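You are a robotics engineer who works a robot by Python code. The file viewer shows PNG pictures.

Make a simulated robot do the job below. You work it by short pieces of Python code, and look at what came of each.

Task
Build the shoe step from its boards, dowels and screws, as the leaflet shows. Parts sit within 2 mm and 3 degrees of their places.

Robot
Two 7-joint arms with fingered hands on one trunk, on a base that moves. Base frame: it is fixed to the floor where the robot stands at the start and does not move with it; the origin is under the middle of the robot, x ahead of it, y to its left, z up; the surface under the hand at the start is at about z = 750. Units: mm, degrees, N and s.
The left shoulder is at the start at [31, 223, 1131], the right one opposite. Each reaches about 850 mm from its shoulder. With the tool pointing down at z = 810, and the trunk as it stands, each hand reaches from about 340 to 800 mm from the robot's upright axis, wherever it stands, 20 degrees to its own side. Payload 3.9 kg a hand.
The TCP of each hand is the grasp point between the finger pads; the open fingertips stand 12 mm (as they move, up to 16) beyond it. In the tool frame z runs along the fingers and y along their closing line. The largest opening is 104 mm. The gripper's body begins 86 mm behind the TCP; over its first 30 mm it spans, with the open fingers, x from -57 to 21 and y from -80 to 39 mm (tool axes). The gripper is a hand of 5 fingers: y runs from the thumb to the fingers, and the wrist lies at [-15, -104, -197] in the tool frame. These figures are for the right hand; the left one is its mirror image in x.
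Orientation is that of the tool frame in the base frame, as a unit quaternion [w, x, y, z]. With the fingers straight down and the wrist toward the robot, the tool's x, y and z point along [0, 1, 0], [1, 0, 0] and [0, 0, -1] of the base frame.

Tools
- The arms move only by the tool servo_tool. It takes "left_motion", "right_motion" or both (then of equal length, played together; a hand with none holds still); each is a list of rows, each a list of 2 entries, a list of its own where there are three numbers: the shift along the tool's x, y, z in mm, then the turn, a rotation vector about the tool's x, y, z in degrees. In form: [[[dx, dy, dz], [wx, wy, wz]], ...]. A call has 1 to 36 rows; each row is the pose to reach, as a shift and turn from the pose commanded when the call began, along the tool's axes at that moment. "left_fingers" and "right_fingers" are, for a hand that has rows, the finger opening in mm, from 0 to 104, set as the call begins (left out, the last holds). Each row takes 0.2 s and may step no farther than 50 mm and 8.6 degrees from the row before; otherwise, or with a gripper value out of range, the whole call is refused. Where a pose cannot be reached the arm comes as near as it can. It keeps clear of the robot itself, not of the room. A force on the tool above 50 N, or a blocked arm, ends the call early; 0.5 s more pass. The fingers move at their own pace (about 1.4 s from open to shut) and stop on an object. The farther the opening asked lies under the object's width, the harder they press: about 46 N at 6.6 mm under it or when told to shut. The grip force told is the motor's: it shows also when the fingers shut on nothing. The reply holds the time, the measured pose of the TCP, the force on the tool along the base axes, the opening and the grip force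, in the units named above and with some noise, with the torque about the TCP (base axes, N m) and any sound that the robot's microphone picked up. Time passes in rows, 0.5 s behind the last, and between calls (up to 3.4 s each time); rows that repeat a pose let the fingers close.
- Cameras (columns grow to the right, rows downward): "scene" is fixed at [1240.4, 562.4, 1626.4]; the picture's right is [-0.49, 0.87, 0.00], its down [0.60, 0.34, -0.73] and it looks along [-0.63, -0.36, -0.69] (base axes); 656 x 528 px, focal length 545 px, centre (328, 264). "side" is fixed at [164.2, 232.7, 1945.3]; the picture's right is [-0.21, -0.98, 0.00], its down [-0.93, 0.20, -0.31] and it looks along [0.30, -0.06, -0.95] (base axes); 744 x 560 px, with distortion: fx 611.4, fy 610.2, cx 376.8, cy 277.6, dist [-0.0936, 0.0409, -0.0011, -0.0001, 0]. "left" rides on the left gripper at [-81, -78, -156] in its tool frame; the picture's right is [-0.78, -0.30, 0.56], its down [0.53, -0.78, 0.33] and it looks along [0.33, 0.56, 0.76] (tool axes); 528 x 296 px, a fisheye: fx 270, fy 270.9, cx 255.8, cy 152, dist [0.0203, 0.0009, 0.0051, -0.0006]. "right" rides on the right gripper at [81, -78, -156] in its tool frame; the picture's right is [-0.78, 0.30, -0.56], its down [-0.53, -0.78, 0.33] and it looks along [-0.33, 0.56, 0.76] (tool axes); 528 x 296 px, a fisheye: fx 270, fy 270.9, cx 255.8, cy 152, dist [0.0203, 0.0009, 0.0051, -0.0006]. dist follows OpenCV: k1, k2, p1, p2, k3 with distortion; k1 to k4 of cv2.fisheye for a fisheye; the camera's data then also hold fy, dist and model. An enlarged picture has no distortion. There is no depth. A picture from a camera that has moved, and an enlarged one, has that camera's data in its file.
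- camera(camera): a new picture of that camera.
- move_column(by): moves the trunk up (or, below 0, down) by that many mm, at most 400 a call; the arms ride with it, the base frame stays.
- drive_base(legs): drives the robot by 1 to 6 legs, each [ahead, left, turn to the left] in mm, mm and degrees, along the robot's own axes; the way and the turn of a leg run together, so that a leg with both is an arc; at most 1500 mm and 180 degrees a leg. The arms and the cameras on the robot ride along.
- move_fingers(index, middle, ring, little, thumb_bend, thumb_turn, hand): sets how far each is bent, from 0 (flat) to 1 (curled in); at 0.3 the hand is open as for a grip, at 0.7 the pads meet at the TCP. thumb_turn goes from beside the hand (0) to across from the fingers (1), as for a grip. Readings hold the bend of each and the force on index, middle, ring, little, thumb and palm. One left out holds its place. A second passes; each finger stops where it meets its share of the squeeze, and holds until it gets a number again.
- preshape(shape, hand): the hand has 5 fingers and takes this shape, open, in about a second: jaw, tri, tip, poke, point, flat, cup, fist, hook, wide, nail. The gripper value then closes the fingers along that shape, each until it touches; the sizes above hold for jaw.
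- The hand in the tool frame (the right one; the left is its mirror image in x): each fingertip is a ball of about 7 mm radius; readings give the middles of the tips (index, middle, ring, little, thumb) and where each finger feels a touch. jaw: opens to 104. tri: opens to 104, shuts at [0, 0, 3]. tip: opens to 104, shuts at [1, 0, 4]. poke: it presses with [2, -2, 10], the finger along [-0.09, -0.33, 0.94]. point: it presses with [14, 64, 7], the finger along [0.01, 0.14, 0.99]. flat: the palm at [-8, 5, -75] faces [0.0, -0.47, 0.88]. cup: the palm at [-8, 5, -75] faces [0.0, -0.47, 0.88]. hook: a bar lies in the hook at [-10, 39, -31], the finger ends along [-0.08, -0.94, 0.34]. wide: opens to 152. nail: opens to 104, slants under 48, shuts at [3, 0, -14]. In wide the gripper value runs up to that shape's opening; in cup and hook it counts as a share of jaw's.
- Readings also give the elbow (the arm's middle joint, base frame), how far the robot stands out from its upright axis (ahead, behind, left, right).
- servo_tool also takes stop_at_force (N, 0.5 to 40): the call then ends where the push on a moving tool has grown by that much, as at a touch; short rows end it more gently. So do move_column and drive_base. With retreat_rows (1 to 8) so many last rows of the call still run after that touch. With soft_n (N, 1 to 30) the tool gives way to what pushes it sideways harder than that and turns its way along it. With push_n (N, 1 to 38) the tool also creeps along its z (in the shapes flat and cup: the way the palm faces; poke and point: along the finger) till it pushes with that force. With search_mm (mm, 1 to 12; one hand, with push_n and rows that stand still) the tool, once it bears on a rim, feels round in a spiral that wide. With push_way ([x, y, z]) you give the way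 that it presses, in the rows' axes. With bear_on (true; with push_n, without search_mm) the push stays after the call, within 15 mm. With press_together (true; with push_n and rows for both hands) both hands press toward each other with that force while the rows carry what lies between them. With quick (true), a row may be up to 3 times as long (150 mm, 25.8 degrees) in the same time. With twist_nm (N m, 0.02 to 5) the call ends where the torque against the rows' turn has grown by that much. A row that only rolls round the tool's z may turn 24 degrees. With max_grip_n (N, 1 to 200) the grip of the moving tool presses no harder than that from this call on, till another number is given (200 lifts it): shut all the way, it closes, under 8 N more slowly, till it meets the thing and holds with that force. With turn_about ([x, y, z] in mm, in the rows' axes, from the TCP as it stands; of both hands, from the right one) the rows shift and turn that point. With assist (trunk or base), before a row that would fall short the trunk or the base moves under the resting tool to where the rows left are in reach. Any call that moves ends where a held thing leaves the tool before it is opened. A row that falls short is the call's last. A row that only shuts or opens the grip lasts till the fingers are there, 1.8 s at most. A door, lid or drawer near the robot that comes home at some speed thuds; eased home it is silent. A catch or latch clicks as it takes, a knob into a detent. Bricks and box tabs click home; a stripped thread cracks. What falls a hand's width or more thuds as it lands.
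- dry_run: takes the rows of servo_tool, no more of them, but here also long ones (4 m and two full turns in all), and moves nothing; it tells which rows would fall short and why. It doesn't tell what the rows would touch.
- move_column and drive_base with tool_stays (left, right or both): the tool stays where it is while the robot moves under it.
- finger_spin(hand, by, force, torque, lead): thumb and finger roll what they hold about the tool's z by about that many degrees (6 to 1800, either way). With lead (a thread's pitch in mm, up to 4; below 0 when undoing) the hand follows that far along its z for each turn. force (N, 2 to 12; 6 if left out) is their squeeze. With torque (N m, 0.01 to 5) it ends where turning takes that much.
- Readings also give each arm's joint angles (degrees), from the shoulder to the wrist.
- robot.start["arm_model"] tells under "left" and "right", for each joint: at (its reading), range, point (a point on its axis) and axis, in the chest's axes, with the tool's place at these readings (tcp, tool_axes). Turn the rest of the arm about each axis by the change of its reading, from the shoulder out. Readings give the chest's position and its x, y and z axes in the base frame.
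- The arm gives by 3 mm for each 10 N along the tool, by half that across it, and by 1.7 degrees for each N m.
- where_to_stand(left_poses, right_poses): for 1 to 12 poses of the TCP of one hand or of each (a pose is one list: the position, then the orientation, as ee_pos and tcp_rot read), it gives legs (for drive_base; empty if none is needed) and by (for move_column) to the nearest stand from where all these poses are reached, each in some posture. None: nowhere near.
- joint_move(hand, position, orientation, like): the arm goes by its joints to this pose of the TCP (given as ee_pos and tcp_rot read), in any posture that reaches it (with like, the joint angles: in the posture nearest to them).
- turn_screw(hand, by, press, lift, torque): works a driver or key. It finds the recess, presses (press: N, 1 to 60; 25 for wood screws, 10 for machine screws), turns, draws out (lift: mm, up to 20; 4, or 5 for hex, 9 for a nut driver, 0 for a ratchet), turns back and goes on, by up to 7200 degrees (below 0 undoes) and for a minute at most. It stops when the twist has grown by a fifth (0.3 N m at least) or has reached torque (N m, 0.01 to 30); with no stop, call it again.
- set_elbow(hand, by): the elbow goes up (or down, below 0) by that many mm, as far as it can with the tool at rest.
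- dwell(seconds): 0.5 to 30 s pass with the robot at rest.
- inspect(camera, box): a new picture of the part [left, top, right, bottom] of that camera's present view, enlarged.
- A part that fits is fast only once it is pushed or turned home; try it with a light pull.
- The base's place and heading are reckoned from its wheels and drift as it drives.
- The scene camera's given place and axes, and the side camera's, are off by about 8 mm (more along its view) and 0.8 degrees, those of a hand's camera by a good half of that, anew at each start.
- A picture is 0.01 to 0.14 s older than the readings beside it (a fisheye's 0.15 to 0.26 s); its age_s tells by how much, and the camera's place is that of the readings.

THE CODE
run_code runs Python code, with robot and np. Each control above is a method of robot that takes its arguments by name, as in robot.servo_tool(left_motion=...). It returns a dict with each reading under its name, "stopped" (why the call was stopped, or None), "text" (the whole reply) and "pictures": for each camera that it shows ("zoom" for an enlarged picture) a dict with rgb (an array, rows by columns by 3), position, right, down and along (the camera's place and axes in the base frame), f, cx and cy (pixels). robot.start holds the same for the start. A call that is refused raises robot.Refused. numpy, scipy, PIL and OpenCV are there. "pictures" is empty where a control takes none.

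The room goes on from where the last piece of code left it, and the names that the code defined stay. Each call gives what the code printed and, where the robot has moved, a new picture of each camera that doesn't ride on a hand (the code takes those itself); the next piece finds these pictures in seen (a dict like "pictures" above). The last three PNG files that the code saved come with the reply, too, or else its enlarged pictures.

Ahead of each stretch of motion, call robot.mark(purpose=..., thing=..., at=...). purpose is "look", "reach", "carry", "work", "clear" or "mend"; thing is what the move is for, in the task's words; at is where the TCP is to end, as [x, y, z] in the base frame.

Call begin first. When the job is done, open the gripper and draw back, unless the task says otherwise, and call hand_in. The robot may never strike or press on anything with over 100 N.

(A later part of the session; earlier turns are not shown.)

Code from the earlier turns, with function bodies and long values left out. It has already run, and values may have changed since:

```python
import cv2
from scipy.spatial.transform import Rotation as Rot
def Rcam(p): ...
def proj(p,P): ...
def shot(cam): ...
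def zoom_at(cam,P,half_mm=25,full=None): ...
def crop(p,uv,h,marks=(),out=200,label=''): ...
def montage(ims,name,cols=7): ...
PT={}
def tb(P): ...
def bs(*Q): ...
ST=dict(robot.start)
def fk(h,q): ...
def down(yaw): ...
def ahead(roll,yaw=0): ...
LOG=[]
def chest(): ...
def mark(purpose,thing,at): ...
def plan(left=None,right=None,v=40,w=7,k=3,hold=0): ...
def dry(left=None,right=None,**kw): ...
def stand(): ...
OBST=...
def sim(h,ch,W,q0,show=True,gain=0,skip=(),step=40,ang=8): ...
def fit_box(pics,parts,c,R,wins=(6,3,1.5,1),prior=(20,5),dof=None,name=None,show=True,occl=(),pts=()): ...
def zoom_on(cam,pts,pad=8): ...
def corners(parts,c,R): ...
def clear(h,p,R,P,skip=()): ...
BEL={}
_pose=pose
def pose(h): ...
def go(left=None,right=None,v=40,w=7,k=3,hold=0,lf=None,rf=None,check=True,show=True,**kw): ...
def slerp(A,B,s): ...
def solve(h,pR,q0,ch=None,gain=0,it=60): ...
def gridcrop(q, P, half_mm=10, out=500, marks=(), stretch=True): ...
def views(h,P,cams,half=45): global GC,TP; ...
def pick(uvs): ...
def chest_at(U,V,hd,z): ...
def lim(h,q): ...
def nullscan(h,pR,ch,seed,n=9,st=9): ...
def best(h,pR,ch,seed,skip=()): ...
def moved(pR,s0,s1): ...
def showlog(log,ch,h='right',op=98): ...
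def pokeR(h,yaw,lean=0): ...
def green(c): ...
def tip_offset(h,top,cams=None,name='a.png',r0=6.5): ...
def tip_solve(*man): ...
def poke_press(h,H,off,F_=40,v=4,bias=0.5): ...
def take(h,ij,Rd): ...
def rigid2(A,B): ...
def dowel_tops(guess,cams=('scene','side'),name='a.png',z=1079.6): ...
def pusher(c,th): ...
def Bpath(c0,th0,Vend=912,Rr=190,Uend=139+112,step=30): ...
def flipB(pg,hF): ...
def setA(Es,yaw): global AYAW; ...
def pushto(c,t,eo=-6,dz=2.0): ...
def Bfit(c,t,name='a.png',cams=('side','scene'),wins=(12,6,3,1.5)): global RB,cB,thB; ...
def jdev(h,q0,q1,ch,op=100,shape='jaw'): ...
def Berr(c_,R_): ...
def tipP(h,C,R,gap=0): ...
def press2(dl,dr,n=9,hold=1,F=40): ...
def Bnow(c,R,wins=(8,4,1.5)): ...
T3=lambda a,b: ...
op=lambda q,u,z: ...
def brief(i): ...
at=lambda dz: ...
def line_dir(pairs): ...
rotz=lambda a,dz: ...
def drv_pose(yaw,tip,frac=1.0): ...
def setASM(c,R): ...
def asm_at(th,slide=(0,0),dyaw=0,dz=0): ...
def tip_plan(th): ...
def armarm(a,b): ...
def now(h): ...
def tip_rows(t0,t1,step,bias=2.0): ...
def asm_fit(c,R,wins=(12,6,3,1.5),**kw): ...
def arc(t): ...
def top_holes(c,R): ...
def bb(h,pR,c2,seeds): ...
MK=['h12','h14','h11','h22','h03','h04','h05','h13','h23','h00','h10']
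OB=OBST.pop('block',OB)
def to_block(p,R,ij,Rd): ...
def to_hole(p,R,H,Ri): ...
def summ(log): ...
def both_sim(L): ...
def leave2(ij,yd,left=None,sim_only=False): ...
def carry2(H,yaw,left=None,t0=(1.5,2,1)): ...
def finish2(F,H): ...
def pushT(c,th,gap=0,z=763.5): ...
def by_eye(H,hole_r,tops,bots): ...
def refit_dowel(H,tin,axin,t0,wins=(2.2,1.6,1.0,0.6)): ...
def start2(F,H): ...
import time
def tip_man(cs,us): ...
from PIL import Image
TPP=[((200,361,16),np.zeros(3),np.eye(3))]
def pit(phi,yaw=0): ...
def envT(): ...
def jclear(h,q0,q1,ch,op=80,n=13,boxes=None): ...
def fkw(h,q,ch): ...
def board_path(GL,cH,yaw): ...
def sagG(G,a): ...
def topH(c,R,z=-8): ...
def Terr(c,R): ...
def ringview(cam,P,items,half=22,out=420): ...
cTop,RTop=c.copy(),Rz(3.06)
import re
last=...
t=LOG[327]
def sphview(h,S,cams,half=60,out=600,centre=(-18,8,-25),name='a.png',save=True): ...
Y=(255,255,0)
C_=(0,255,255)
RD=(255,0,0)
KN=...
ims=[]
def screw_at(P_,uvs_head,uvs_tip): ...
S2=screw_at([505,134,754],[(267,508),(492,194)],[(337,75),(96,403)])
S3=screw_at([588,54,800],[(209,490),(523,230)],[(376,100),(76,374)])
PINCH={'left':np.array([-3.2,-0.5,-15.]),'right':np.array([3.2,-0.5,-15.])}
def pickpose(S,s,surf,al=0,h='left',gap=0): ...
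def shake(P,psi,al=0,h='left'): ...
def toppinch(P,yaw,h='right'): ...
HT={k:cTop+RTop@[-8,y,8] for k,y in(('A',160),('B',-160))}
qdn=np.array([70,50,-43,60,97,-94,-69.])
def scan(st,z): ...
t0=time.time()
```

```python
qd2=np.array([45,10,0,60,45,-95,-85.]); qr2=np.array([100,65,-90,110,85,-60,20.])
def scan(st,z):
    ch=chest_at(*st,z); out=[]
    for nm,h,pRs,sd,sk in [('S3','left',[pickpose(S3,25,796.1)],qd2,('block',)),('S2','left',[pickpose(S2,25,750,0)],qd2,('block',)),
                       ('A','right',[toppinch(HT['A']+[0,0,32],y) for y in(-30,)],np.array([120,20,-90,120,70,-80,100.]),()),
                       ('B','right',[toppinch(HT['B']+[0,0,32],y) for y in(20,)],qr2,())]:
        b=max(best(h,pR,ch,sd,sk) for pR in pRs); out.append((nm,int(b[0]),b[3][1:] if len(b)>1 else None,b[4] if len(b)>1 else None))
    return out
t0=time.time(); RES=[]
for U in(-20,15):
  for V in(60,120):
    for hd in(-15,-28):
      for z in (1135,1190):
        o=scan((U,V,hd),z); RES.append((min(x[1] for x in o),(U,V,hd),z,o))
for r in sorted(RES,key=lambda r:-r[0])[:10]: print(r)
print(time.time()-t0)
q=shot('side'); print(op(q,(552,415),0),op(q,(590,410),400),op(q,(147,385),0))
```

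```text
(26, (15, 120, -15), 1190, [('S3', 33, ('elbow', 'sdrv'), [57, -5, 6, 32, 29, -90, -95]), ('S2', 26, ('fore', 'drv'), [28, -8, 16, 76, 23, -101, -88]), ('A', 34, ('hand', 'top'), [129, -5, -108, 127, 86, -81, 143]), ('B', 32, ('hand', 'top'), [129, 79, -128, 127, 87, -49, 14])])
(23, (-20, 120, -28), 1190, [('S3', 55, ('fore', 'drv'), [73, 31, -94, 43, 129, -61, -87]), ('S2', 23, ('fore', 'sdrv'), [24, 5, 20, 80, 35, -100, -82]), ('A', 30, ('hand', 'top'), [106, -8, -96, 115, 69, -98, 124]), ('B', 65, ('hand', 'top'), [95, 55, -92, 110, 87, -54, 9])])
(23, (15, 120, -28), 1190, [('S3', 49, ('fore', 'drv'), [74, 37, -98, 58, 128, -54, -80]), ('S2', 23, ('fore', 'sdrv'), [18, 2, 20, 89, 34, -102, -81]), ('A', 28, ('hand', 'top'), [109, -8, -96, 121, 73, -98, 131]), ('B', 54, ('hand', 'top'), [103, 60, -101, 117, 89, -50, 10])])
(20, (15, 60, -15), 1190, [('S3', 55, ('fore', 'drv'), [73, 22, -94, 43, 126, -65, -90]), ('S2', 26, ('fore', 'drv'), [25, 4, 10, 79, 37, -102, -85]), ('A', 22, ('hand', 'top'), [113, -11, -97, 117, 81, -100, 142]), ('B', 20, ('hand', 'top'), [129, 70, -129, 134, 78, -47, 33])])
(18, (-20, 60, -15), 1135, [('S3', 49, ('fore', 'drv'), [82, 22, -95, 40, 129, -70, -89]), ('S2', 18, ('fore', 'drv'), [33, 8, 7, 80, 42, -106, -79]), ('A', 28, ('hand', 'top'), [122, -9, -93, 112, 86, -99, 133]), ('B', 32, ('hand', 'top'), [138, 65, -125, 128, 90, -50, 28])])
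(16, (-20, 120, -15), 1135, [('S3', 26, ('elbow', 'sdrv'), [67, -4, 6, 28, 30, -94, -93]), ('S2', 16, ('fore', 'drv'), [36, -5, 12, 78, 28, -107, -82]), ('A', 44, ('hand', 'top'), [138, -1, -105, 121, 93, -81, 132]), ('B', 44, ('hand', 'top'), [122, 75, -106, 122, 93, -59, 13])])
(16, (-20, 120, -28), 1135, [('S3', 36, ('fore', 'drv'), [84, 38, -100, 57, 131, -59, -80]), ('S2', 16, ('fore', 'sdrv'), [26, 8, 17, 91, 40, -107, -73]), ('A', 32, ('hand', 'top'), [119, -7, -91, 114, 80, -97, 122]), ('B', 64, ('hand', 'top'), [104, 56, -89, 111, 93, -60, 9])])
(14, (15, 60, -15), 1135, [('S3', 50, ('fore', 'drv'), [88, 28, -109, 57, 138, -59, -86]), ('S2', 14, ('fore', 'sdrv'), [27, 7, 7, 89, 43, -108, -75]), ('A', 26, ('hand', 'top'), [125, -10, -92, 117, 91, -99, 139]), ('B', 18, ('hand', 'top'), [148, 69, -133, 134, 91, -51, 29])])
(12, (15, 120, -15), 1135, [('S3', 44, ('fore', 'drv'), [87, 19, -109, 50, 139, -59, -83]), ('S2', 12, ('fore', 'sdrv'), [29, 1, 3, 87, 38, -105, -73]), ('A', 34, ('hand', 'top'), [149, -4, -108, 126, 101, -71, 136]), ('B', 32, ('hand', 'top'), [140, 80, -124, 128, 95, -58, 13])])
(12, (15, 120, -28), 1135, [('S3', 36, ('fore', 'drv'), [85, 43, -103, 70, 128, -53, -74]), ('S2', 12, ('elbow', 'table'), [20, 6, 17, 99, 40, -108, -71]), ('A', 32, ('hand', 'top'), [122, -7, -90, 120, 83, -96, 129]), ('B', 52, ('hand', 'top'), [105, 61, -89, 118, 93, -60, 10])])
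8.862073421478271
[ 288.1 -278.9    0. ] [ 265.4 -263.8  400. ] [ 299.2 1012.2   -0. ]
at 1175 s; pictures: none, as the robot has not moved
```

```python
qhi=np.array([73,31,-94,60,129,-61,-87.])
for st,z in [((-20,120,-28),1190),((-20,100,-20),1190),((-20,100,-20),1135)]:
    ch=chest_at(*st,z); print(st,z,'shoulders',[(ch[0]+fk(h,qhi)[2][1]@ch[1].T).round(0) for h in('left','right')])
    for nm,pR in(('S3',pickpose(S3,25,796.1)),('S2',pickpose(S2,23,750,8))):
        print('  ',nm,best('left',pR,ch,qhi,('block',)))
    for P_ in([470,90,1080],[430,40,1090],[500,40,1040]):
        for psi,phi in((-60,-35),(-90,70),(-110,55)):
            a=max(best('left',shake(P_,psi),ch,np.array(s,float)) for s in([60,50,-70,100,130,-30,0],[60,50,-70,100,-50,30,-150],[20,40,-20,110,100,30,0]))
            b=best('right',toppinch(np.array(P_)+[0,0,17],phi),ch,np.array([100,40,-80,100,90,-80,20.]))
            print('  ',P_,psi,phi,'L',int(a[0]),a[3:5],'R',int(b[0]),b[3:5])
print({k:tb(PT[k]).round(1) for k in MK})
q=zoom_at('side',bs([558,125,790]),45); im,g=gridcrop(q,np.array([558,125,796.]),40,600,[(np.array([558,v,796.1]),(255,0,0)) for v in range(90,170,10)]+[(np.array([558,v,750.]),(0,255,0)) for v in range(90,170,10)],stretch=False); Image.fromarray(im).save('a.png')
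```

```text
(-20, 120, -28) 1190 shoulders [array([ 100.,  309., 1188.]), array([-109.,  -85., 1189.])]
   S3 (np.float64(55.942472652307416), 31, 294, (48, 'fore', 'drv'), [74, 31, -98, 43, 132, -61, -88], [416.0, 313.0, 1099.0])
   S2 (-6, 10, 337, (-16, 'fore', 'drv'), [89, 50, -136, 87, 154, -14, -92], [409.0, 417.0, 1164.0])
   [470, 90, 1080] -60 -35 L 6 ((43, 'wrist', 'top'), [84, 60, -115, 140, -27, -90, -164]) R 10 ((139, 'hand', 'top'), [104, -18, -87, 70, 65, -96, 93])
   [470, 90, 1080] -90 70 L 24 ((66, 'hand', 'top'), [99, 77, -127, 131, 129, 40, 38]) R 30 ((147, 'hand', 'top'), [98, -8, -81, 57, 112, -69, -35])
   [470, 90, 1080] -110 55 L 50 ((40, 'wrist', 'drv'), [8, 65, -16, 118, 134, -13, 21]) R 38 ((147, 'hand', 'top'), [105, -4, -93, 67, 113, -56, -15])
   [430, 40, 1090] -60 -35 L 6 ((28, 'wrist', 'top'), [90, 43, -119, 141, -20, -107, -162]) R 32 ((140, 'hand', 'top'), [106, -6, -87, 87, 68, -98, 97])
   [430, 40, 1090] -90 70 L 12 ((42, 'hand', 'top'), [109, 61, -140, 137, 139, 58, 35]) R 56 ((144, 'hand', 'top'), [104, 5, -90, 73, 121, -63, -34])
   [430, 40, 1090] -110 55 L 36 ((49, 'hand', 'top'), [101, 71, -126, 126, 104, 26, 64]) R 60 ((144, 'hand', 'top'), [101, 8, -84, 81, 104, -62, -10])
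   [500, 40, 1040] -60 -35 L -10 ((-20, 'wrist', 'top'), [88, 46, -123, 127, -24, -92, -154]) R 18 ((114, 'hand', 'top'), [96, -13, -86, 69, 56, -93, 87])
   [500, 40, 1040] -90 70 L 32 ((22, 'wrist', 'top'), [90, 63, -123, 120, -52, -46, -138]) R 30 ((128, 'hand', 'top'), [93, -8, -81, 47, 111, -71, -46])
   [500, 40, 1040] -110 55 L 36 ((26, 'wrist', 'drv'), [18, 0, 22, 108, 72, -73, 34]) R 40 ((128, 'hand', 'top'), [94, -3, -84, 59, 103, -62, -24])
(-20, 100, -20) 1190 shoulders [array([  73.,  304., 1188.]), array([ -80., -116., 1189.])]
   S3 (np.float64(18.291685504927692), 22, 221, (49, 'fore', 'top'), [61, 2, 11, 24, 28, -89, -100], [353.0, 219.0, 1040.0])
   S2 (-3, 30, 170, (-13, 'fore', 'sdrv'), [23, 16, -4, 81, 50, -85, -77], [227.0, 341.0, 901.0])
   [470, 90, 1080] -60 -35 L 14 ((43, 'wrist', 'top'), [103, 47, -135, 136, -23, -89, -150]) R 20 ((139, 'hand', 'top'), [105, -12, -88, 74, 67, -99, 98])
   [470, 90, 1080] -90 70 L 34 ((66, 'hand', 'top'), [101, 68, -129, 126, 125, 38, 46]) R 48 ((147, 'hand', 'top'), [98, 1, -82, 67, 108, -66, -26])
   [470, 90, 1080] -110 55 L 50 ((40, 'wrist', 'drv'), [24, 59, -30, 113, 130, -20, 24]) R 52 ((147, 'hand', 'top'), [100, 4, -85, 75, 99, -60, -4])
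   [430, 40, 1090] -60 -35 L 10 ((28, 'wrist', 'top'), [108, 28, -137, 138, -10, -105, -142]) R 42 ((140, 'hand', 'top'), [116, -2, -98, 91, 79, -92, 106])
   [430, 40, 1090] -90 70 L 22 ((42, 'hand', 'top'), [104, 57, -131, 133, -42, -51, -144]) R 72 ((144, 'hand', 'top'), [105, 13, -90, 81, 117, -60, -25])
   [430, 40, 1090] -110 55 L 46 ((49, 'hand', 'top'), [46, 63, -59, 121, 141, -1, 17]) R 76 ((144, 'hand', 'top'), [101, 15, -84, 88, 99, -61, -1])
   [500, 40, 1040] -60 -35 L -10 ((-20, 'wrist', 'top'), [91, 40, -125, 123, -23, -87, -151]) R 32 ((114, 'hand', 'top'), [97, -7, -88, 74, 58, -96, 93])
   [500, 40, 1040] -90 70 L 32 ((22, 'wrist', 'top'), [87, 57, -117, 115, -55, -40, -135]) R 52 ((128, 'hand', 'top'), [93, 3, -82, 60, 108, -67, -36])
   [500, 40, 1040] -110 55 L 36 ((26, 'wrist', 'drv'), [21, 0, 14, 102, 74, -72, 32]) R 58 ((128, 'hand', 'top'), [94, 7, -85, 69, 99, -60, -14])
(-20, 100, -20) 1135 shoulders [array([  85.,  299., 1132.]), array([ -68., -120., 1132.])]
   S3 (46, 23, 289, (42, 'fore', 'drv'), [87, 25, -109, 46, 141, -63, -88], [409.0, 312.0, 1086.0])
   S2 (-5, 4, 325, (-15, 'fore', 'drv'), [104, 43, -143, 91, 160, -18, -93], [391.0, 414.0, 1156.0])
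   [470, 90, 1080] -60 -35 L -99 () R 20 ((139, 'hand', 'top'), [116, -13, -87, 73, 74, -101, 97])
   [470, 90, 1080] -90 70 L 22 ((66, 'hand', 'top'), [121, 71, -136, 132, -43, -34, -140]) R 48 ((147, 'hand', 'top'), [111, 1, -88, 66, 121, -65, -26])
   [470, 90, 1080] -110 55 L 50 ((40, 'wrist', 'drv'), [39, 68, -38, 119, 134, -14, 30]) R 52 ((147, 'hand', 'top'), [109, 3, -83, 74, 103, -64, -3])
   [430, 40, 1090] -60 -35 L -99 () R 42 ((140, 'hand', 'top'), [127, -2, -96, 89, 86, -93, 103])
   [430, 40, 1090] -90 70 L 10 ((42, 'hand', 'top'), [126, 55, -142, 139, 147, 51, 39]) R 72 ((144, 'hand', 'top'), [113, 13, -88, 80, 121, -65, -23])
   [430, 40, 1090] -110 55 L 34 ((49, 'hand', 'top'), [112, 66, -124, 126, 104, 19, 72]) R 76 ((144, 'hand', 'top'), [116, 15, -90, 87, 112, -59, -2])
   [500, 40, 1040] -60 -35 L -10 ((-20, 'wrist', 'top'), [107, 40, -129, 131, -15, -88, -150]) R 32 ((114, 'hand', 'top'), [108, -7, -87, 74, 66, -98, 93])
   [500, 40, 1040] -90 70 L 32 ((22, 'wrist', 'top'), [102, 59, -122, 122, 136, 38, 40]) R 52 ((112, 'elbow', 'top'), [101, 4, -80, 61, 110, -71, -33])
   [500, 40, 1040] -110 55 L 31 ((21, 'elbow', 'table'), [29, -4, 19, 109, -113, 81, -139]) R 60 ((128, 'hand', 'top'), [108, 7, -92, 70, 111, -59, -13])
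{'h12': array([606.3,  64.3, 796.1]), 'h14': array([608.8, 124.3, 796.1]), 'h11': array([605.1,  34.3, 796.1]), 'h22': array([636.2,  63. , 796.1]), 'h03': array([577.6,  95.5, 796.1]), 'h04': array([578.8, 125.5, 796.1]), 'h05': array([580.1, 155.6, 796.1]), 'h13': array([607.6,  94.3, 796.1]), 'h23': array([637.6,  93. , 796.1]), 'h00': array([573.8,   5.6, 796.1]), 'h10': array([603.8,   4.3, 796.1])}
at 1175 s; pictures: a.png
```

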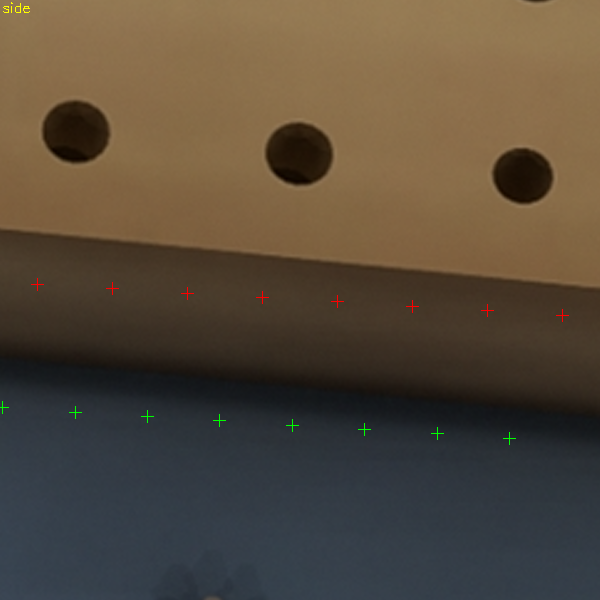

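```python
def sweep(h,pR,ch,seeds,skip=()):
    out=[]
    for sd in seeds:
        for q in nullscan(h,pR,ch,np.array(sd,float),n=12,st=8):
            Pw=ch[0]+fk(h,q)[2]@ch[1].T; out.append((clear(h,np.array(pR[0],float),pR[1],Pw,skip),lim(h,q),q.round(0).astype(int).tolist(),Pw[3].round(0).tolist()))
    return out
for st,z in [((-20,60,-20),1200),((-10,40,-15),1200),((-20,80,-26),1200),((0,20,-20),1220)]:
    ch=chest_at(*st,z); print(st,z)
    o=sweep('left',pickpose(S2,25,750,0),ch,[qd2],('block',)); o.sort(key=lambda x:x[2][2])
    for x in o[::2]: print('   S2',x)
    print('   S3',best('left',pickpose(S3,25,796.1),ch,qhi,('block',)),best('left',pickpose(S3,25,796.1),ch,qd2,('block',)))
    print('   A',best('right',toppinch(HT['A']+[0,0,32],10),ch,qr2)[:5],'B',best('right',toppinch(HT['B']+[0,0,32],15),ch,qr2))
```

```text
(-20, 60, -20) 1200
   S2 ((-20, 'fore', 'drv'), 32, [71, 48, -107, 72, 132, -39, -82], [354.0, 405.0, 1111.0])
   S2 ((-25, 'fore', 'drv'), 45, [62, 49, -91, 72, 119, -45, -76], [340.0, 414.0, 1084.0])
   S2 ((-26, 'fore', 'drv'), 56, [53, 48, -75, 72, 108, -51, -73], [325.0, 417.0, 1056.0])
   S2 ((-24, 'fore', 'drv'), 57, [44, 45, -59, 72, 98, -58, -71], [308.0, 413.0, 1027.0])
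   S2 ((-30, 'fore', 'sdrv'), 49, [36, 41, -43, 72, 87, -66, -71], [290.0, 401.0, 995.0])
   S2 ((-35, 'fore', 'sdrv'), 40, [30, 34, -27, 72, 75, -75, -72], [270.0, 377.0, 963.0])
   S2 ((-19, 'fore', 'sdrv'), 30, [26, 24, -10, 72, 62, -85, -76], [252.0, 338.0, 935.0])
   S2 ((7, 'fore', 'sdrv'), 20, [26, 14, 5, 72, 47, -94, -82], [239.0, 288.0, 918.0])
   S2 ((20, 'fore', 'drv'), 13, [28, 3, 20, 72, 31, -101, -91], [235.0, 233.0, 916.0])
   S2 ((21, 'wrist', 'drv'), 9, [33, -5, 35, 72, 15, -106, -101], [238.0, 184.0, 928.0])
   S2 ((-24, 'elbow', 'top'), 8, [39, -12, 49, 72, -1, -107, -112], [248.0, 143.0, 950.0])
   S2 ((-64, 'elbow', 'top'), 5, [47, -17, 65, 72, -17, -105, -122], [264.0, 110.0, 982.0])
   S3 (np.float64(26.69280048451386), 23, 220, (31, 'elbow', 'top'), [58, 5, 11, 28, 30, -92, -102], [348.0, 200.0, 1034.0]) (np.float64(26.692730620496), 22, 219, (29, 'elbow', 'top'), [58, 5, 13, 28, 28, -92, -102], [347.0, 198.0, 1034.0])
   A (46, 23, 100, (55, 'hand', 'top'), [100, 1, -95, 120, 58, -82, 94]) B (38, 19, 249, (55, 'hand', 'top'), [104, 60, -103, 124, 72, -53, 37], [-7.0, -473.0, 1233.0])
(-10, 40, -15) 1200
   S2 ((-16, 'fore', 'drv'), 29, [73, 43, -110, 70, 135, -41, -86], [346.0, 394.0, 1113.0])
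   S2 ((-20, 'fore', 'drv'), 42, [64, 45, -94, 70, 121, -46, -79], [331.0, 403.0, 1086.0])
   S2 ((-22, 'fore', 'drv'), 54, [56, 44, -79, 70, 109, -52, -76], [316.0, 406.0, 1057.0])
   S2 ((-20, 'fore', 'drv'), 55, [47, 42, -63, 70, 98, -59, -74], [299.0, 401.0, 1027.0])
   S2 ((-27, 'fore', 'sdrv'), 47, [39, 38, -47, 70, 88, -67, -73], [282.0, 389.0, 996.0])
   S2 ((-29, 'fore', 'sdrv'), 38, [33, 31, -30, 70, 76, -76, -74], [264.0, 365.0, 965.0])
   S2 ((-13, 'fore', 'sdrv'), 29, [29, 23, -14, 70, 63, -86, -78], [248.0, 327.0, 938.0])
   S2 ((11, 'fore', 'sdrv'), 20, [28, 13, 2, 70, 48, -94, -84], [237.0, 279.0, 922.0])
   S2 ((21, 'wrist', 'drv'), 13, [30, 3, 17, 70, 32, -101, -93], [234.0, 227.0, 920.0])
   S2 ((18, 'elbow', 'top'), 9, [33, -6, 31, 70, 15, -106, -102], [239.0, 180.0, 931.0])
   S2 ((-28, 'elbow', 'top'), 8, [39, -13, 46, 70, 0, -107, -112], [249.0, 140.0, 952.0])
   S2 ((-65, 'elbow', 'top'), 4, [46, -18, 62, 70, -16, -105, -122], [264.0, 109.0, 982.0])
   S3 (np.float64(14.609337132219146), 20, 220, (33, 'elbow', 'top'), [61, 2, 11, 22, 28, -90, -105], [350.0, 193.0, 1049.0]) (np.float64(14.60929291359583), 20, 220, (32, 'elbow', 'top'), [61, 2, 12, 22, 27, -90, -105], [349.0, 192.0, 1050.0])
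   A (44, 22, 90, (55, 'hand', 'top'), [102, 0, -96, 122, 59, -85, 101]) B (24, 12, 223, (55, 'hand', 'top'), [127, 60, -130, 132, 69, -45, 50], [20.0, -486.0, 1291.0])
(-20, 80, -26) 1200
   S2 ((-26, 'fore', 'drv'), 37, [67, 55, -102, 78, 126, -37, -76], [371.0, 422.0, 1110.0])
   S2 ((-31, 'fore', 'drv'), 48, [57, 55, -86, 78, 115, -42, -71], [357.0, 431.0, 1085.0])
   S2 ((-34, 'fore', 'drv'), 58, [47, 54, -70, 78, 106, -48, -68], [342.0, 434.0, 1058.0])
   S2 ((-32, 'fore', 'drv'), 60, [38, 51, -54, 78, 96, -55, -67], [324.0, 432.0, 1029.0])
   S2 ((-31, 'fore', 'sdrv'), 52, [29, 46, -38, 78, 87, -63, -66], [305.0, 421.0, 996.0])
   S2 ((-44, 'fore', 'sdrv'), 42, [23, 38, -22, 78, 76, -73, -68], [282.0, 397.0, 961.0])
   S2 ((-28, 'fore', 'sdrv'), 31, [20, 27, -6, 78, 63, -84, -72], [259.0, 356.0, 928.0])
   S2 ((1, 'fore', 'sdrv'), 20, [21, 15, 10, 78, 48, -94, -80], [242.0, 299.0, 908.0])
   S2 ((19, 'fore', 'drv'), 12, [24, 4, 25, 78, 31, -102, -89], [236.0, 238.0, 906.0])
   S2 ((21, 'wrist', 'drv'), 8, [30, -5, 39, 78, 15, -107, -100], [239.0, 185.0, 919.0])
   S2 ((-23, 'elbow', 'top'), 6, [37, -12, 53, 78, -1, -108, -111], [249.0, 140.0, 943.0])
   S2 ((-69, 'elbow', 'top'), 6, [46, -17, 69, 78, -16, -107, -122], [266.0, 105.0, 977.0])
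   S2 ((-44, 'elbow', 'top'), 4, [56, -19, 85, 78, -31, -102, -132], [287.0, 81.0, 1018.0])
   S3 (np.float64(52.89060125816813), 39, 289, (46, 'fore', 'drv'), [66, 32, -79, 41, 117, -67, -89], [397.0, 297.0, 1080.0]) (np.float64(52.8918618731561), 39, 287, (45, 'fore', 'drv'), [65, 31, -76, 41, 114, -68, -88], [396.0, 297.0, 1077.0])
   A (46, 23, 101, (55, 'hand', 'top'), [99, 0, -94, 119, 58, -79, 88]) B (52, 26, 265, (55, 'hand', 'top'), [103, 54, -103, 117, 77, -50, 29], [-28.0, -444.0, 1237.0])
(0, 20, -20) 1220
   S2 ((-15, 'fore', 'drv'), 32, [65, 53, -104, 74, 131, -39, -87], [354.0, 393.0, 1122.0])
   S2 ((-19, 'fore', 'drv'), 44, [56, 53, -88, 74, 119, -44, -81], [338.0, 401.0, 1097.0])
   S2 ((-21, 'fore', 'drv'), 54, [46, 52, -72, 74, 109, -50, -78], [322.0, 403.0, 1071.0])
   S2 ((-19, 'fore', 'drv'), 58, [37, 49, -56, 74, 99, -57, -76], [305.0, 399.0, 1043.0])
   S2 ((-20, 'fore', 'sdrv'), 50, [29, 44, -40, 74, 89, -64, -75], [286.0, 388.0, 1013.0])
   S2 ((-25, 'fore', 'sdrv'), 41, [23, 37, -24, 74, 78, -74, -76], [266.0, 364.0, 980.0])
   S2 ((-11, 'fore', 'sdrv'), 30, [20, 27, -7, 74, 64, -84, -80], [247.0, 324.0, 949.0])
   S2 ((14, 'fore', 'drv'), 20, [20, 16, 8, 74, 49, -94, -86], [236.0, 271.0, 929.0])
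   S2 ((21, 'wrist', 'drv'), 12, [23, 6, 23, 74, 33, -102, -95], [235.0, 214.0, 925.0])
   S2 ((2, 'elbow', 'top'), 8, [28, -3, 37, 74, 17, -107, -105], [242.0, 164.0, 935.0])
   S2 ((-45, 'elbow', 'top'), 6, [35, -10, 52, 74, 1, -108, -116], [256.0, 122.0, 956.0])
   S2 ((-72, 'elbow', 'top'), 7, [43, -15, 66, 74, -15, -107, -126], [275.0, 89.0, 986.0])
   S2 ((-39, 'elbow', 'top'), 5, [52, -17, 83, 74, -30, -103, -136], [299.0, 66.0, 1023.0])
   S3 (np.float64(50.111545785941544), 28, 238, (56, 'elbow', 'sdrv'), [50, 20, -25, 40, 69, -86, -94], [357.0, 238.0, 1030.0]) (np.float64(50.11177763546927), 28, 237, (56, 'elbow', 'sdrv'), [50, 20, -25, 40, 68, -86, -94], [356.0, 237.0, 1029.0])
   A (32, 16, 71, (55, 'hand', 'top'), [88, -7, -92, 118, 50, -93, 93]) B (26, 13, 213, (26, 'elbow', 'handrail'), [55, 51, -52, 130, 58, -80, 33], [28.0, -486.0, 1102.0])
at 1175 s; pictures: none, as the robot has not moved
```

```python
qr3=np.array([100,30,-100,70,130,-40,-60.])
for st,z in [((20,60,10),1270),((20,150,10),1270),((30,100,20),1240),((30,200,0),1270),((0,150,25),1270)]:
    ch=chest_at(*st,z); print(st,z,[(ch[0]+fk(h,qhi)[2][1]@ch[1].T).round(0) for h in('left','right')])
    for al in (0,-8):
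        o=sweep('right',pickpose(S2,22,750,al,'right'),ch,[qr3],('block',)); o.sort(key=lambda x:x[2][2])
        o=[x for x in o if x[0][0]>-5]
        for x in o[::2]: print('   S2',al,x)
    print('   S3',best('right',pickpose(S3,25,796.1,0,'right'),ch,qr3,('block',)))
```

```text
(20, 60, 10) 1270 [array([ -10.,  281., 1270.]), array([  68., -158., 1270.])]
   S2 -8 ((1, 'fore', 'top'), 11, [66, 8, -122, 43, 152, -33, -74], [363.0, -134.0, 1129.0])
   S3 (54, 27, 263, (47, 'fore', 'top'), [72, 20, -117, 51, 137, -25, -59], [375.0, -200.0, 1162.0])
(20, 150, 10) 1270 [array([ -10.,  371., 1270.]), array([  68.,  -68., 1270.])]
   S2 -8 ((8, 'fore', 'top'), 9, [68, 21, -122, 54, 155, -32, -81], [367.0, -118.0, 1144.0])
   S2 -8 ((-2, 'fore', 'top'), 25, [64, 23, -111, 54, 138, -35, -73], [356.0, -130.0, 1126.0])
   S3 (50, 32, 290, (40, 'fore', 'top'), [68, 32, -107, 55, 132, -30, -65], [355.0, -179.0, 1156.0])
(30, 100, 20) 1240 [array([ -35.,  314., 1239.]), array([ 117., -105., 1239.])]
   S2 -8 ((12, 'cam', 'A'), 7, [77, 30, -130, 73, 157, -18, -73], [432.0, -152.0, 1159.0])
   S2 -8 ((12, 'cam', 'A'), 23, [73, 33, -122, 73, 141, -20, -62], [426.0, -165.0, 1144.0])
   S2 -8 ((12, 'cam', 'A'), 35, [68, 35, -112, 73, 125, -24, -52], [416.0, -180.0, 1124.0])
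   S2 -8 ((2, 'fore', 'top'), 49, [60, 37, -97, 73, 109, -31, -45], [399.0, -193.0, 1096.0])
   S3 (65, 36, 327, (55, 'fore', 'top'), [73, 46, -111, 76, 112, -21, -38], [408.0, -236.0, 1161.0])
(30, 200, 0) 1270 [array([  39.,  423., 1270.]), array([  39.,  -23., 1270.])]
   S3 (42, 21, 264, (32, 'fore', 'top'), [69, 22, -111, 42, 143, -39, -79], [327.0, -126.0, 1151.0])
(0, 150, 25) 1270 [array([ -86.,  356., 1270.]), array([ 103.,  -48., 1270.])]
   S2 -8 ((12, 'cam', 'A'), 6, [67, 40, -121, 66, 157, -24, -83], [402.0, -128.0, 1161.0])
   S2 -8 ((12, 'cam', 'A'), 22, [62, 42, -110, 66, 141, -27, -73], [391.0, -142.0, 1144.0])
   S2 -8 ((2, 'fore', 'top'), 39, [54, 44, -96, 66, 125, -31, -64], [376.0, -154.0, 1122.0])
   S3 (58, 38, 339, (48, 'fore', 'top'), [61, 53, -99, 67, 126, -25, -60], [376.0, -197.0, 1166.0])
at 1175 s; pictures: none, as the robot has not moved
```

```python
for st,z in [((10,50,-24),1250),((25,30,-20),1270),((0,40,-30),1240)]:
    ch=chest_at(*st,z); print(st,z,[(ch[0]+fk(h,qhi)[2][1]@ch[1].T).round(0) for h in('left','right')])
    for al in (0,10):
        o=sweep('left',pickpose(S2,25,750,al),ch,[qd2],('block',)); o.sort(key=lambda x:x[2][2])
        for x in [x for x in o if x[0][0]>-14][::2]: print('   S2',al,x)
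    print('   S3',best('left',pickpose(S3,25,796.1),ch,qd2,('block',)))
    print('   A',best('right',toppinch(HT['A']+[0,0,32],10),ch,qr2)[:5],'B',best('right',toppinch(HT['B']+[0,0,32],15),ch,qr2))
```

```text
(10, 50, -24) 1250 [array([ 111.,  249., 1249.]), array([ -71., -158., 1249.])]
   S2 0 ((-13, 'fore', 'sdrv'), 34, [15, 24, -4, 74, 61, -81, -80], [251.0, 334.0, 965.0])
   S2 0 ((11, 'fore', 'sdrv'), 24, [16, 13, 12, 74, 46, -91, -87], [237.0, 279.0, 948.0])
   S2 0 ((21, 'wrist', 'drv'), 16, [20, 2, 28, 74, 30, -98, -97], [234.0, 220.0, 947.0])
   S2 0 ((-4, 'elbow', 'top'), 12, [26, -6, 43, 74, 14, -102, -108], [242.0, 168.0, 960.0])
   S2 10 ((-9, 'fore', 'sdrv'), 40, [8, 23, 0, 82, 57, -75, -84], [220.0, 340.0, 953.0])
   S2 10 ((9, 'wrist', 'drv'), 29, [10, 10, 16, 82, 44, -86, -93], [204.0, 274.0, 936.0])
   S2 10 ((9, 'wrist', 'drv'), 20, [16, -2, 32, 82, 28, -94, -105], [204.0, 205.0, 938.0])
   S3 (np.float64(54.36191511156909), 28, 216, (57, 'elbow', 'sdrv'), [44, 17, -13, 42, 58, -86, -94], [358.0, 239.0, 1034.0])
   A (38, 19, 69, (55, 'hand', 'top'), [81, -3, -93, 121, 43, -92, 89]) B (36, 18, 234, (55, 'hand', 'top'), [111, 52, -124, 126, 61, -40, 48], [14.0, -469.0, 1313.0])
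(25, 30, -20) 1270 [array([ 110.,  237., 1270.]), array([ -43., -183., 1270.])]
   S2 0 ((-12, 'fore', 'drv'), 31, [57, 48, -102, 70, 132, -35, -90], [371.0, 389.0, 1141.0])
   S2 0 ((-11, 'fore', 'sdrv'), 49, [21, 36, -30, 70, 80, -66, -79], [279.0, 371.0, 1023.0])
   S2 0 ((-9, 'fore', 'sdrv'), 39, [17, 27, -14, 70, 67, -75, -82], [258.0, 339.0, 995.0])
   S2 0 ((8, 'fore', 'sdrv'), 30, [16, 17, 2, 70, 53, -85, -88], [241.0, 293.0, 974.0])
   S2 0 ((19, 'fore', 'drv'), 22, [18, 7, 18, 70, 38, -93, -96], [235.0, 239.0, 966.0])
   S2 0 ((13, 'elbow', 'top'), 16, [22, -3, 34, 70, 21, -98, -106], [239.0, 186.0, 972.0])
   S2 0 ((-11, 'fore', 'top'), 5, [50, -18, 89, 70, -32, -95, -140], [312.0, 76.0, 1066.0])
   S2 10 ((-13, 'fore', 'drv'), 41, [53, 53, -98, 78, 123, -24, -89], [356.0, 411.0, 1139.0])
   S2 10 ((-12, 'fore', 'drv'), 65, [29, 49, -59, 78, 95, -40, -79], [304.0, 419.0, 1078.0])
   S2 10 ((-11, 'fore', 'sdrv'), 65, [21, 45, -43, 78, 85, -48, -79], [280.0, 410.0, 1048.0])
   S2 10 ((-1, 'fore', 'sdrv'), 41, [9, 21, -2, 78, 58, -74, -89], [216.0, 324.0, 971.0])
   S2 10 ((9, 'wrist', 'drv'), 31, [11, 9, 13, 78, 44, -84, -97], [203.0, 263.0, 956.0])
   S2 10 ((9, 'wrist', 'drv'), 20, [15, -2, 29, 78, 29, -92, -108], [205.0, 199.0, 958.0])
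   S3 (np.float64(44.30941831304088), 25, 190, (39, 'elbow', 'top'), [44, 8, 4, 37, 39, -89, -103], [351.0, 200.0, 1050.0])
   A (36, 18, 55, (55, 'hand', 'top'), [77, -5, -96, 121, 39, -96, 93]) B (22, 11, 204, (55, 'hand', 'top'), [114, 53, -133, 132, 48, -39, 64], [53.0, -488.0, 1342.0])
(0, 40, -30) 1240 [array([ 122.,  227., 1239.]), array([-101., -159., 1239.])]
   S2 0 ((-3, 'fore', 'sdrv'), 27, [9, 23, 11, 79, 57, -87, -82], [243.0, 308.0, 945.0])
   S2 0 ((18, 'fore', 'drv'), 17, [13, 11, 27, 79, 41, -98, -91], [234.0, 243.0, 931.0])
   S2 0 ((19, 'elbow', 'top'), 10, [20, 1, 41, 79, 24, -104, -102], [238.0, 183.0, 936.0])
   S2 10 ((-10, 'fore', 'sdrv'), 39, [2, 26, 8, 86, 61, -75, -83], [220.0, 342.0, 948.0])
   S2 10 ((9, 'wrist', 'drv'), 26, [6, 12, 24, 86, 46, -88, -93], [204.0, 268.0, 924.0])
   S2 10 ((9, 'wrist', 'drv'), 17, [14, 0, 39, 86, 30, -98, -105], [206.0, 191.0, 924.0])
   S3 (69, 42, 313, (59, 'fore', 'drv'), [60, 43, -82, 52, 122, -60, -91], [415.0, 301.0, 1113.0])
   A (26, 13, 63, (55, 'hand', 'top'), [91, -10, -97, 116, 50, -82, 90]) B (46, 23, 238, (55, 'hand', 'top'), [112, 41, -124, 120, 67, -36, 47], [10.0, -455.0, 1326.0])
at 1175 s; pictures: none, as the robot has not moved
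```

```python
S2_=(12,55,-24); s0=(*stand()[0],stand()[1]); ch=chest(); DZ=128
fin_l=pickpose(S3,25,796.1,0); fin_l=(fin_l[0]+[-25,0,1075-fin_l[0][2]],fin_l[1])
fin_r=(np.array([420,-170,1190.]),down(35))
TL=moved(fin_l,S2_,s0); TR=moved(fin_r,S2_,s0); TL=(TL[0]+[20,0,-DZ+20],TL[1]); TR=(TR[0]+[20,0,-DZ+20],TR[1]); print(TL[0].round(0),TR[0].round(0))
l,RL=pose('left'); p,RR=pose('right'); print(l,p)
Ll=[(np.r_[l[:2],1030],RL),(np.array([305,150,1065.]),slerp(RL,TL[1],0.2)),(np.array([290,350,1040.]),slerp(RL,TL[1],0.7)),TL]
Lr=[(np.r_[p[:2],1030],RR),(np.array([300,-170,1075.]),slerp(RR,TR[1],0.2)),TR]
L=plan(Ll,Lr,v=40,k=3); o=both_sim(L); showlog(o['right'],ch,op=10)
for gain in(0.05,):
    q,log=sim('right',ch,[(p,RR)]+Lr,np.array(ST['right_joint angles'],float),show=False,gain=gain); print(summ(log))
print(best('right',TR,ch,qr2)); dry(Ll,Lr)
```

```text
[285. 484. 967.] [ 244.  220. 1082.]
[308.89  71.49 965.47] [ 323.62 -225.37  969.77]
left ((23, 'hand', 'top'), 26, np.float64(0.0), [79, 44, -58, 76, 105, -87, -56], array([  24.,  700., 1079.]))
right ((27, 'hand', 'top'), 3, np.float64(25.0), [-52, 144, 67, 97, -54, 47, 169], array([  18., -138., 1285.]))
arm-arm (197, 'hand', 'hand')
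[ 324. -225.  982.] [-33 113  14  81 -18  21 129] elb [-116. -260. 1230.] dq 0 (27, 'hand', 'top') 329 [-9] 0.0
[ 322. -222. 1006.] [-29 115  11  82 -18  23 131] elb [-119. -256. 1244.] dq 0 (51, 'hand', 'top') 326 [0] 0.0
[ 316. -208. 1036.] [-23 118   8  83 -19  26 134] elb [-124. -250. 1265.] dq 0 (82, 'hand', 'top') 320 [30] 0.0
[ 308. -185. 1059.] [-19 121   6  86 -20  28 135] elb [-129. -242. 1283.] dq 0 (105, 'hand', 'top') 315 [53] 0.0
[ 299. -152. 1071.] [-17 124   6  89 -20  30 136] elb [-129. -233. 1299.] dq 0 (118, 'hand', 'top') 309 [65] 0.0
[ 292. -117. 1076.] [-17 127   7  93 -20  30 137] elb [-125. -223. 1313.] dq 0 (123, 'hand', 'top') 299 [70] 0.0
[ 287.  -79. 1077.] [-17 130   9  96 -20  29 138] elb [-118. -211. 1326.] dq 0 (125, 'hand', 'top') 286 [71] 0.0
[ 282.  -42. 1077.] [-18 133  12  99 -19  28 139] elb [-109. -197. 1338.] dq 0 (126, 'hand', 'top') 274 [72] 0.0
[ 276.   -4. 1078.] [-20 137  14 101 -19  28 140] elb [ -98. -181. 1349.] dq 0 (126, 'hand', 'top') 259 [73] 0.0
[ 271.   33. 1079.] [-21 141  18 102 -18  28 141] elb [ -86. -163. 1360.] dq 0 (127, 'hand', 'top') 244 [74] 0.0
[ 265.   71. 1079.] [-23 144  22 102 -19  28 144] elb [ -73. -147. 1365.] dq 0 (128, 'hand', 'top') 231 [75] 0.0
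[ 260.  108. 1080.] [-28 144  31 102 -30  31 154] elb [ -56. -145. 1356.] dq 0 (129, 'hand', 'top') 224 [76] 0.0
[ 254.  145. 1081.] [-34 144  43 101 -41  35 164] elb [ -33. -142. 1340.] dq 0 (133, 'hand', 'top') 219 [84] 0.0
[ 249.  183. 1081.] [-43 144  55  99 -49  41 169] elb [  -6. -140. 1315.] dq 0 (147, 'hand', 'top') 218 [104] 7.0
[ 245.  208. 1082.] [-49 144  63  97 -53  45 169] elb [  11. -139. 1295.] dq 0 (160, 'hand', 'top') 220 [121] 18.4
[ 244.  220. 1082.] [-52 144  67  97 -54  47 169] elb [  18. -138. 1285.] dq 0 (167, 'hand', 'top') 221 [131] 25.0
((45, 'hand', 'top'), 3, np.float64(25.0), [-52, 144, 67, 97, -54, 47, 169], array([  18., -138., 1285.]))
(94, 47, 270, (167, 'hand', 'top'), [110, 35, -86, 96, 102, -64, 5], [54.0, -133.0, 1215.0])
dry 16 rows: ['right hand would fall short: row 16 (row 16: joint 2, 7 at its end (1 is at the shoulder); short by 15.0 mm and 1.0 degrees; the last pose is in reach with the trunk moved by -100.0 mm; with assist the robot looks for a place from which the rows are in reach)']
at 1175 s; pictures: scene, side
```

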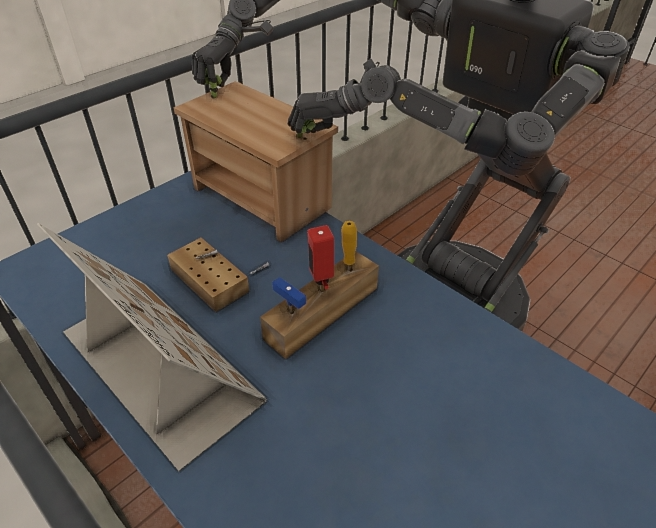

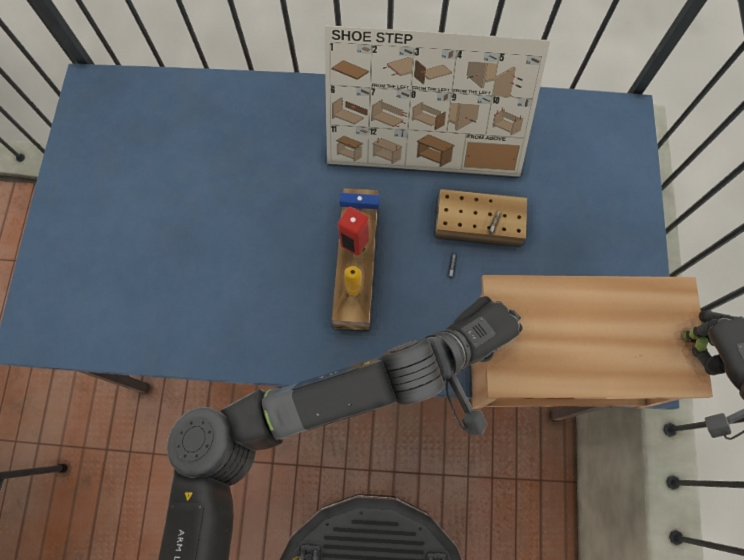

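```python
def jclear2(h,q0,q1,ch,n=15):
    out=[]
    for s in np.linspace(0,1,n):
        q=q0+(q1-q0)*s; t,R_,P,A=fk(h,q); p_=ch[0]+ch[1]@t; Rw=ch[1]@R_; Pw=ch[0]+P@ch[1].T; out.append((p_,Rw,q,Pw,clear(h,p_,Rw,Pw)))
    return out
for zr in (1090,1130):
  mid=(np.array([300,-170,zr*1.]),slerp(RR,TR[1],0.15)); qa,log=sim('right',ch,[(p,RR),Lr[0],mid],np.array(ST['right_joint angles'],float),show=False)
  for seed in ([110,35,-86,96,102,-64,5],[85,45,-60,96,90,-85,5],[130,25,-110,96,120,-50,0]):
    q1,e=solve('right',TR,np.array(seed,float),ch); J=jclear2('right',qa,q1,ch)
    print(zr,qa.round(0),q1.round(0),jdev('right',qa,q1,ch,10),min(x[4] for x in J))
for x in J[::2]: print(x[0].round(0),x[3][3].round(0),x[4])
```

```text
1090 [-14. 124.   4.  88. -20.  30. 139.] [110.  35. -86.  96. 102. -65.   5.] (130, 1030, 1038) (53, 'elbow', 'handrail')
1090 [-14. 124.   4.  88. -20.  30. 139.] [ 91.  30. -60.  96.  87. -82.   6.] (146, 1012, 1020) (47, 'elbow', 'handrail')
1090 [-14. 124.   4.  88. -20.  30. 139.] [ 128.   33. -111.   96.  120.  -49.   -3.] (122, 1034, 1043) (44, 'wrist', 'top')
1130 [-12. 127.   5.  85. -19.  35. 141.] [110.  35. -86.  96. 102. -65.   5.] (141, 1045, 1054) (55, 'elbow', 'handrail')
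1130 [-12. 127.   5.  85. -19.  35. 141.] [ 91.  30. -60.  96.  87. -82.   6.] (156, 1025, 1033) (49, 'elbow', 'handrail')
1130 [-12. 127.   5.  85. -19.  35. 141.] [ 128.   33. -111.   96.  120.  -49.   -3.] (129, 1053, 1062) (58, 'elbow', 'handrail')
[ 300. -170. 1130.] [-141. -223. 1319.] (176, 'hand', 'top')
[ 290. -254. 1163.] [-203. -265. 1261.] (161, 'wrist', 'handrail')
[ 300. -297. 1140.] [-215. -287. 1184.] (93, 'wrist', 'handrail')
[ 344. -257. 1090.] [-178. -288. 1120.] (64, 'elbow', 'handrail')
[ 393. -128. 1063.] [-106. -270. 1095.] (60, 'wrist', 'top')
[ 392.   42. 1069.] [ -30. -234. 1121.] (94, 'hand', 'top')
[ 328.  174. 1080.] [  21. -184. 1194.] (124, 'hand', 'top')
[ 244.  220. 1082.] [  26. -122. 1290.] (167, 'hand', 'top')
at 1175 s; pictures: none, as the robot has not moved
```

```python
mid=(np.array([285,-70,1110.]),slerp(RR,TR[1],0.25)); Lr=[Lr[0],(np.array([312,-190,1075.]),slerp(RR,TR[1],0.08)),mid]
mark('clear','top board',TL[0])
go(left=Ll,right=Lr,v=40,k=3)
qa=np.array(ST['right_joint angles'],float); ch=chest(); q1,e=solve('right',TR,np.array([110,35,-86,96,102,-64,5.]),ch); J=jclear2('right',qa,q1,ch)
print(q1.round(0),jdev('right',qa,q1,ch,10),min(x[4] for x in J),min(armarm(now('left'),x) for x in J))
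c,R=fit_box([zoom_on(k,corners(TPP,cTop,RTop)) for k in('side','scene')],TPP,cTop,RTop,name='a.png',wins=(3,2,1)); E=Terr(c,R)
```

```text
t=1179.3  
left p [285.  484.1 967. ] read-p [0.1 1.  0.1] dR [-0.1 -0.   0.1] F [-0.4 -0.4  0.9] M [-0.   -0.02  0.  ] gap 0.0 grip 0.1 ff [0.0, 0.0, 0.1, 0.0, 0.1, 0.0] q [78, 45, -57, 78, 105, -87, -55] elb [  24.  702. 1076.]
right p [ 285.  -70. 1110.] read-p [-2.  -1.3 -0.8] dR [0.4 0.3 0.3] F [-0.1 -0.  -0.3] M [ 0.02 -0.04  0.  ] gap 0.0 grip 0.0 ff [0.0, 0.0, 0.0, 0.0, 0.0, 0.0] q [-9, 134, 4, 101, -18, 24, 146] elb [-135. -201. 1350.]
[111.  35. -86.  98. 102. -64.   6.] (190, 1052, 1060) (55, 'elbow', 'handrail') (197, 'hand', 'hand')
fit c [320.02 -75.95 982.24] axes [[0.9986, 0.0532, 0.001], [-0.0532, 0.9986, 0.0014], [-0.0009, -0.0014, 1.0]] n/med [(271, 0.11), (353, 0.07)]
{'Af': [0.2, 0.3, -9.6], 'Ab': [0.2, 0.3, -9.5], 'Bf': [0.3, -0.2, -10.0], 'Bb': [0.3, -0.2, -9.9]}
at 1179 s; pictures: scene, side, a.png
```

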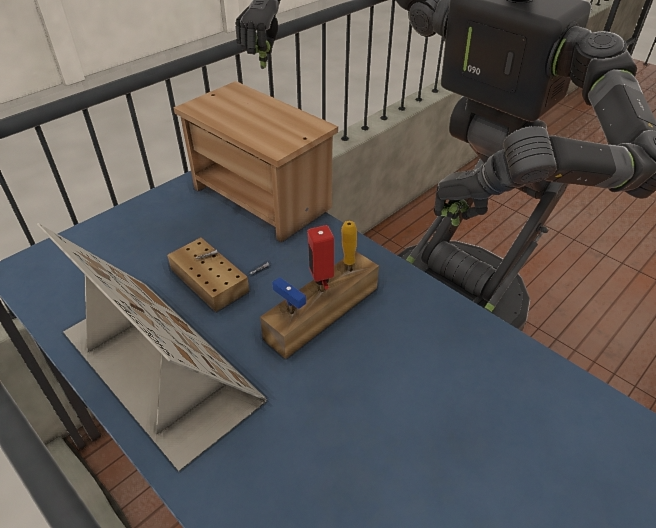

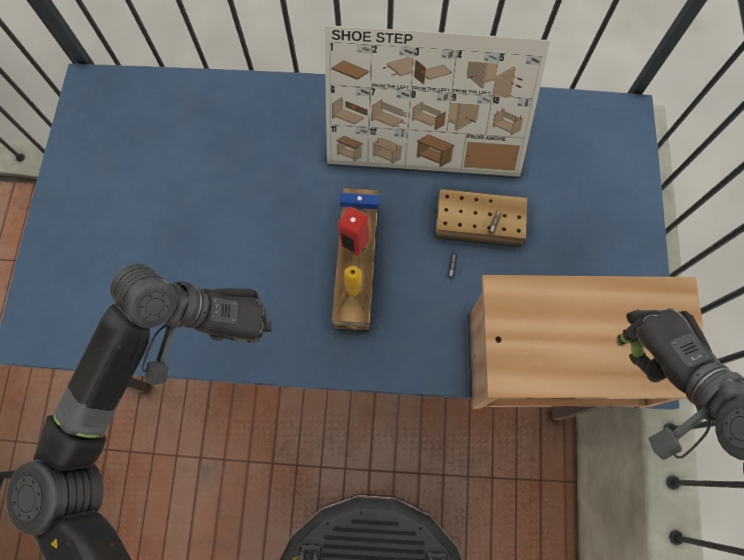

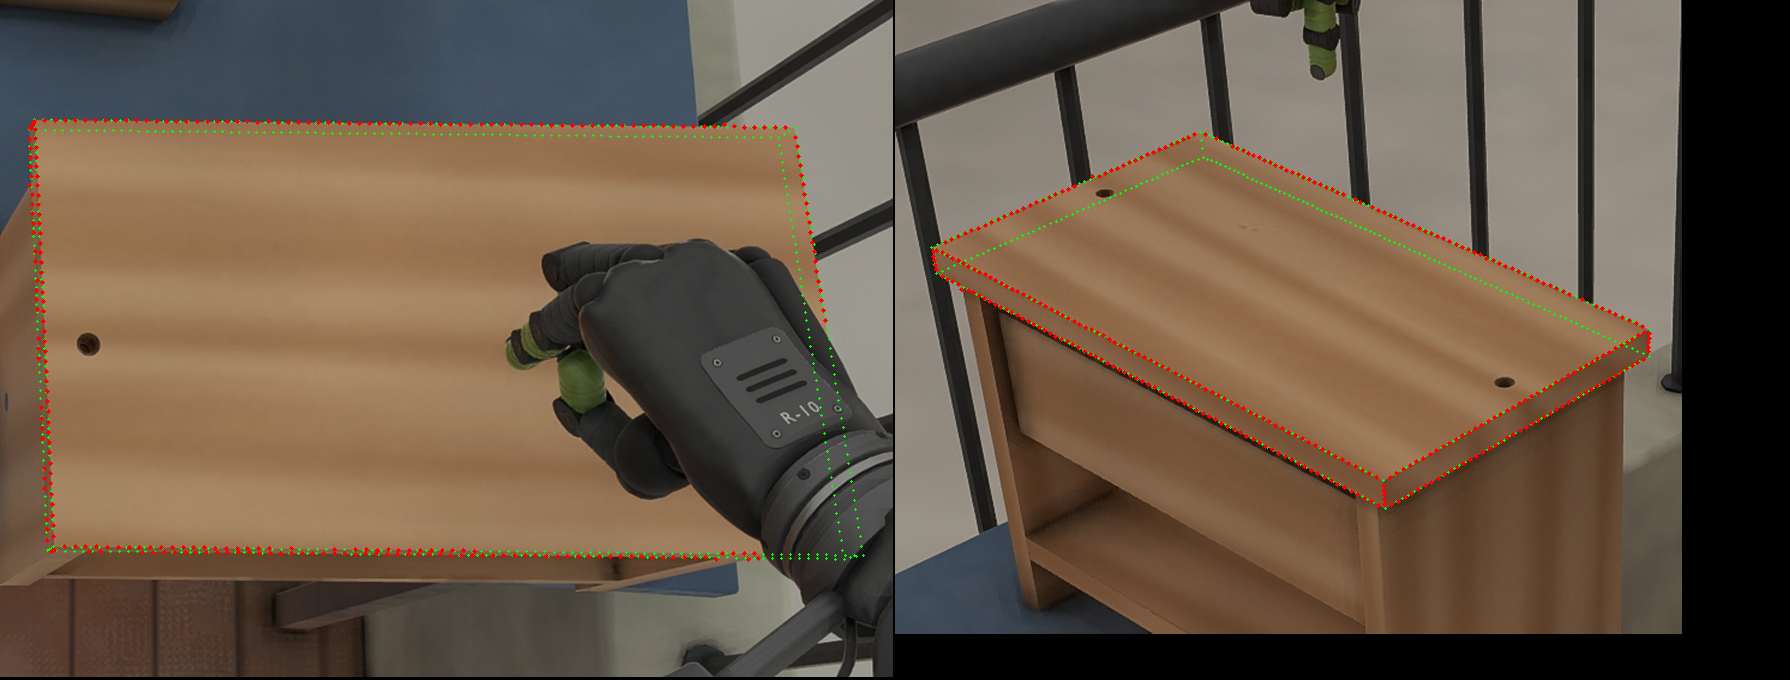

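```python
p,RR=pose('right'); res=[]
for s in (0.3,0.4,0.5):
    qm=qa+(q1-qa)*s; pm,Rm=fkw('right',qm,ch)
    for f in (0.25,0.45):
      for w in (0,0.5):
        pt=p+(TR[0]-p)*f; Rt=slerp(slerp(RR,TR[1],f),Rm,0.5+w); q,e=solve('right',(pt,Rt),qm,ch,it=25)
        if e>1: continue
        a=jdev('right',qa,q,ch,10); b=jdev('right',q,q1,ch,10); res.append((max(a[0],b[0]),s,f,w,q.round(0).tolist(),a,b,pt,Rt))
res.sort(key=lambda r:r[0])
for r in res[:5]: print(r[:7])
qm=np.array(res[0][4]); pt,Rt=res[0][7:]
print(min(x[4] for x in jclear2('right',qa,qm,ch)+jclear2('right',qm,q1,ch)))
```

```text
(57, 0.3, 0.45, 0.5, [45.0, 52.0, -34.0, 140.0, 4.0, -73.0, 77.0], (54, 1083, 1095), (57, 1026, 1032))
(59, 0.3, 0.25, 0.5, [40.0, 66.0, -27.0, 136.0, 10.0, -60.0, 82.0], (52, 1091, 1102), (59, 1035, 1042))
(71, 0.4, 0.25, 0.5, [54.0, 69.0, -44.0, 137.0, 6.0, -67.0, 98.0], (71, 1092, 1102), (67, 1027, 1034))
(71, 0.4, 0.45, 0.5, [57.0, 56.0, -48.0, 140.0, 1.0, -80.0, 94.0], (71, 1084, 1095), (68, 1017, 1023))
(74, 0.5, 0.45, 0.5, [56.0, 55.0, -42.0, 139.0, 10.0, -81.0, 93.0], (74, 1087, 1097), (56, 1027, 1033))
(39, 'elbow', 'handrail')
at 1179 s; pictures: none, as the robot has not moved
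```

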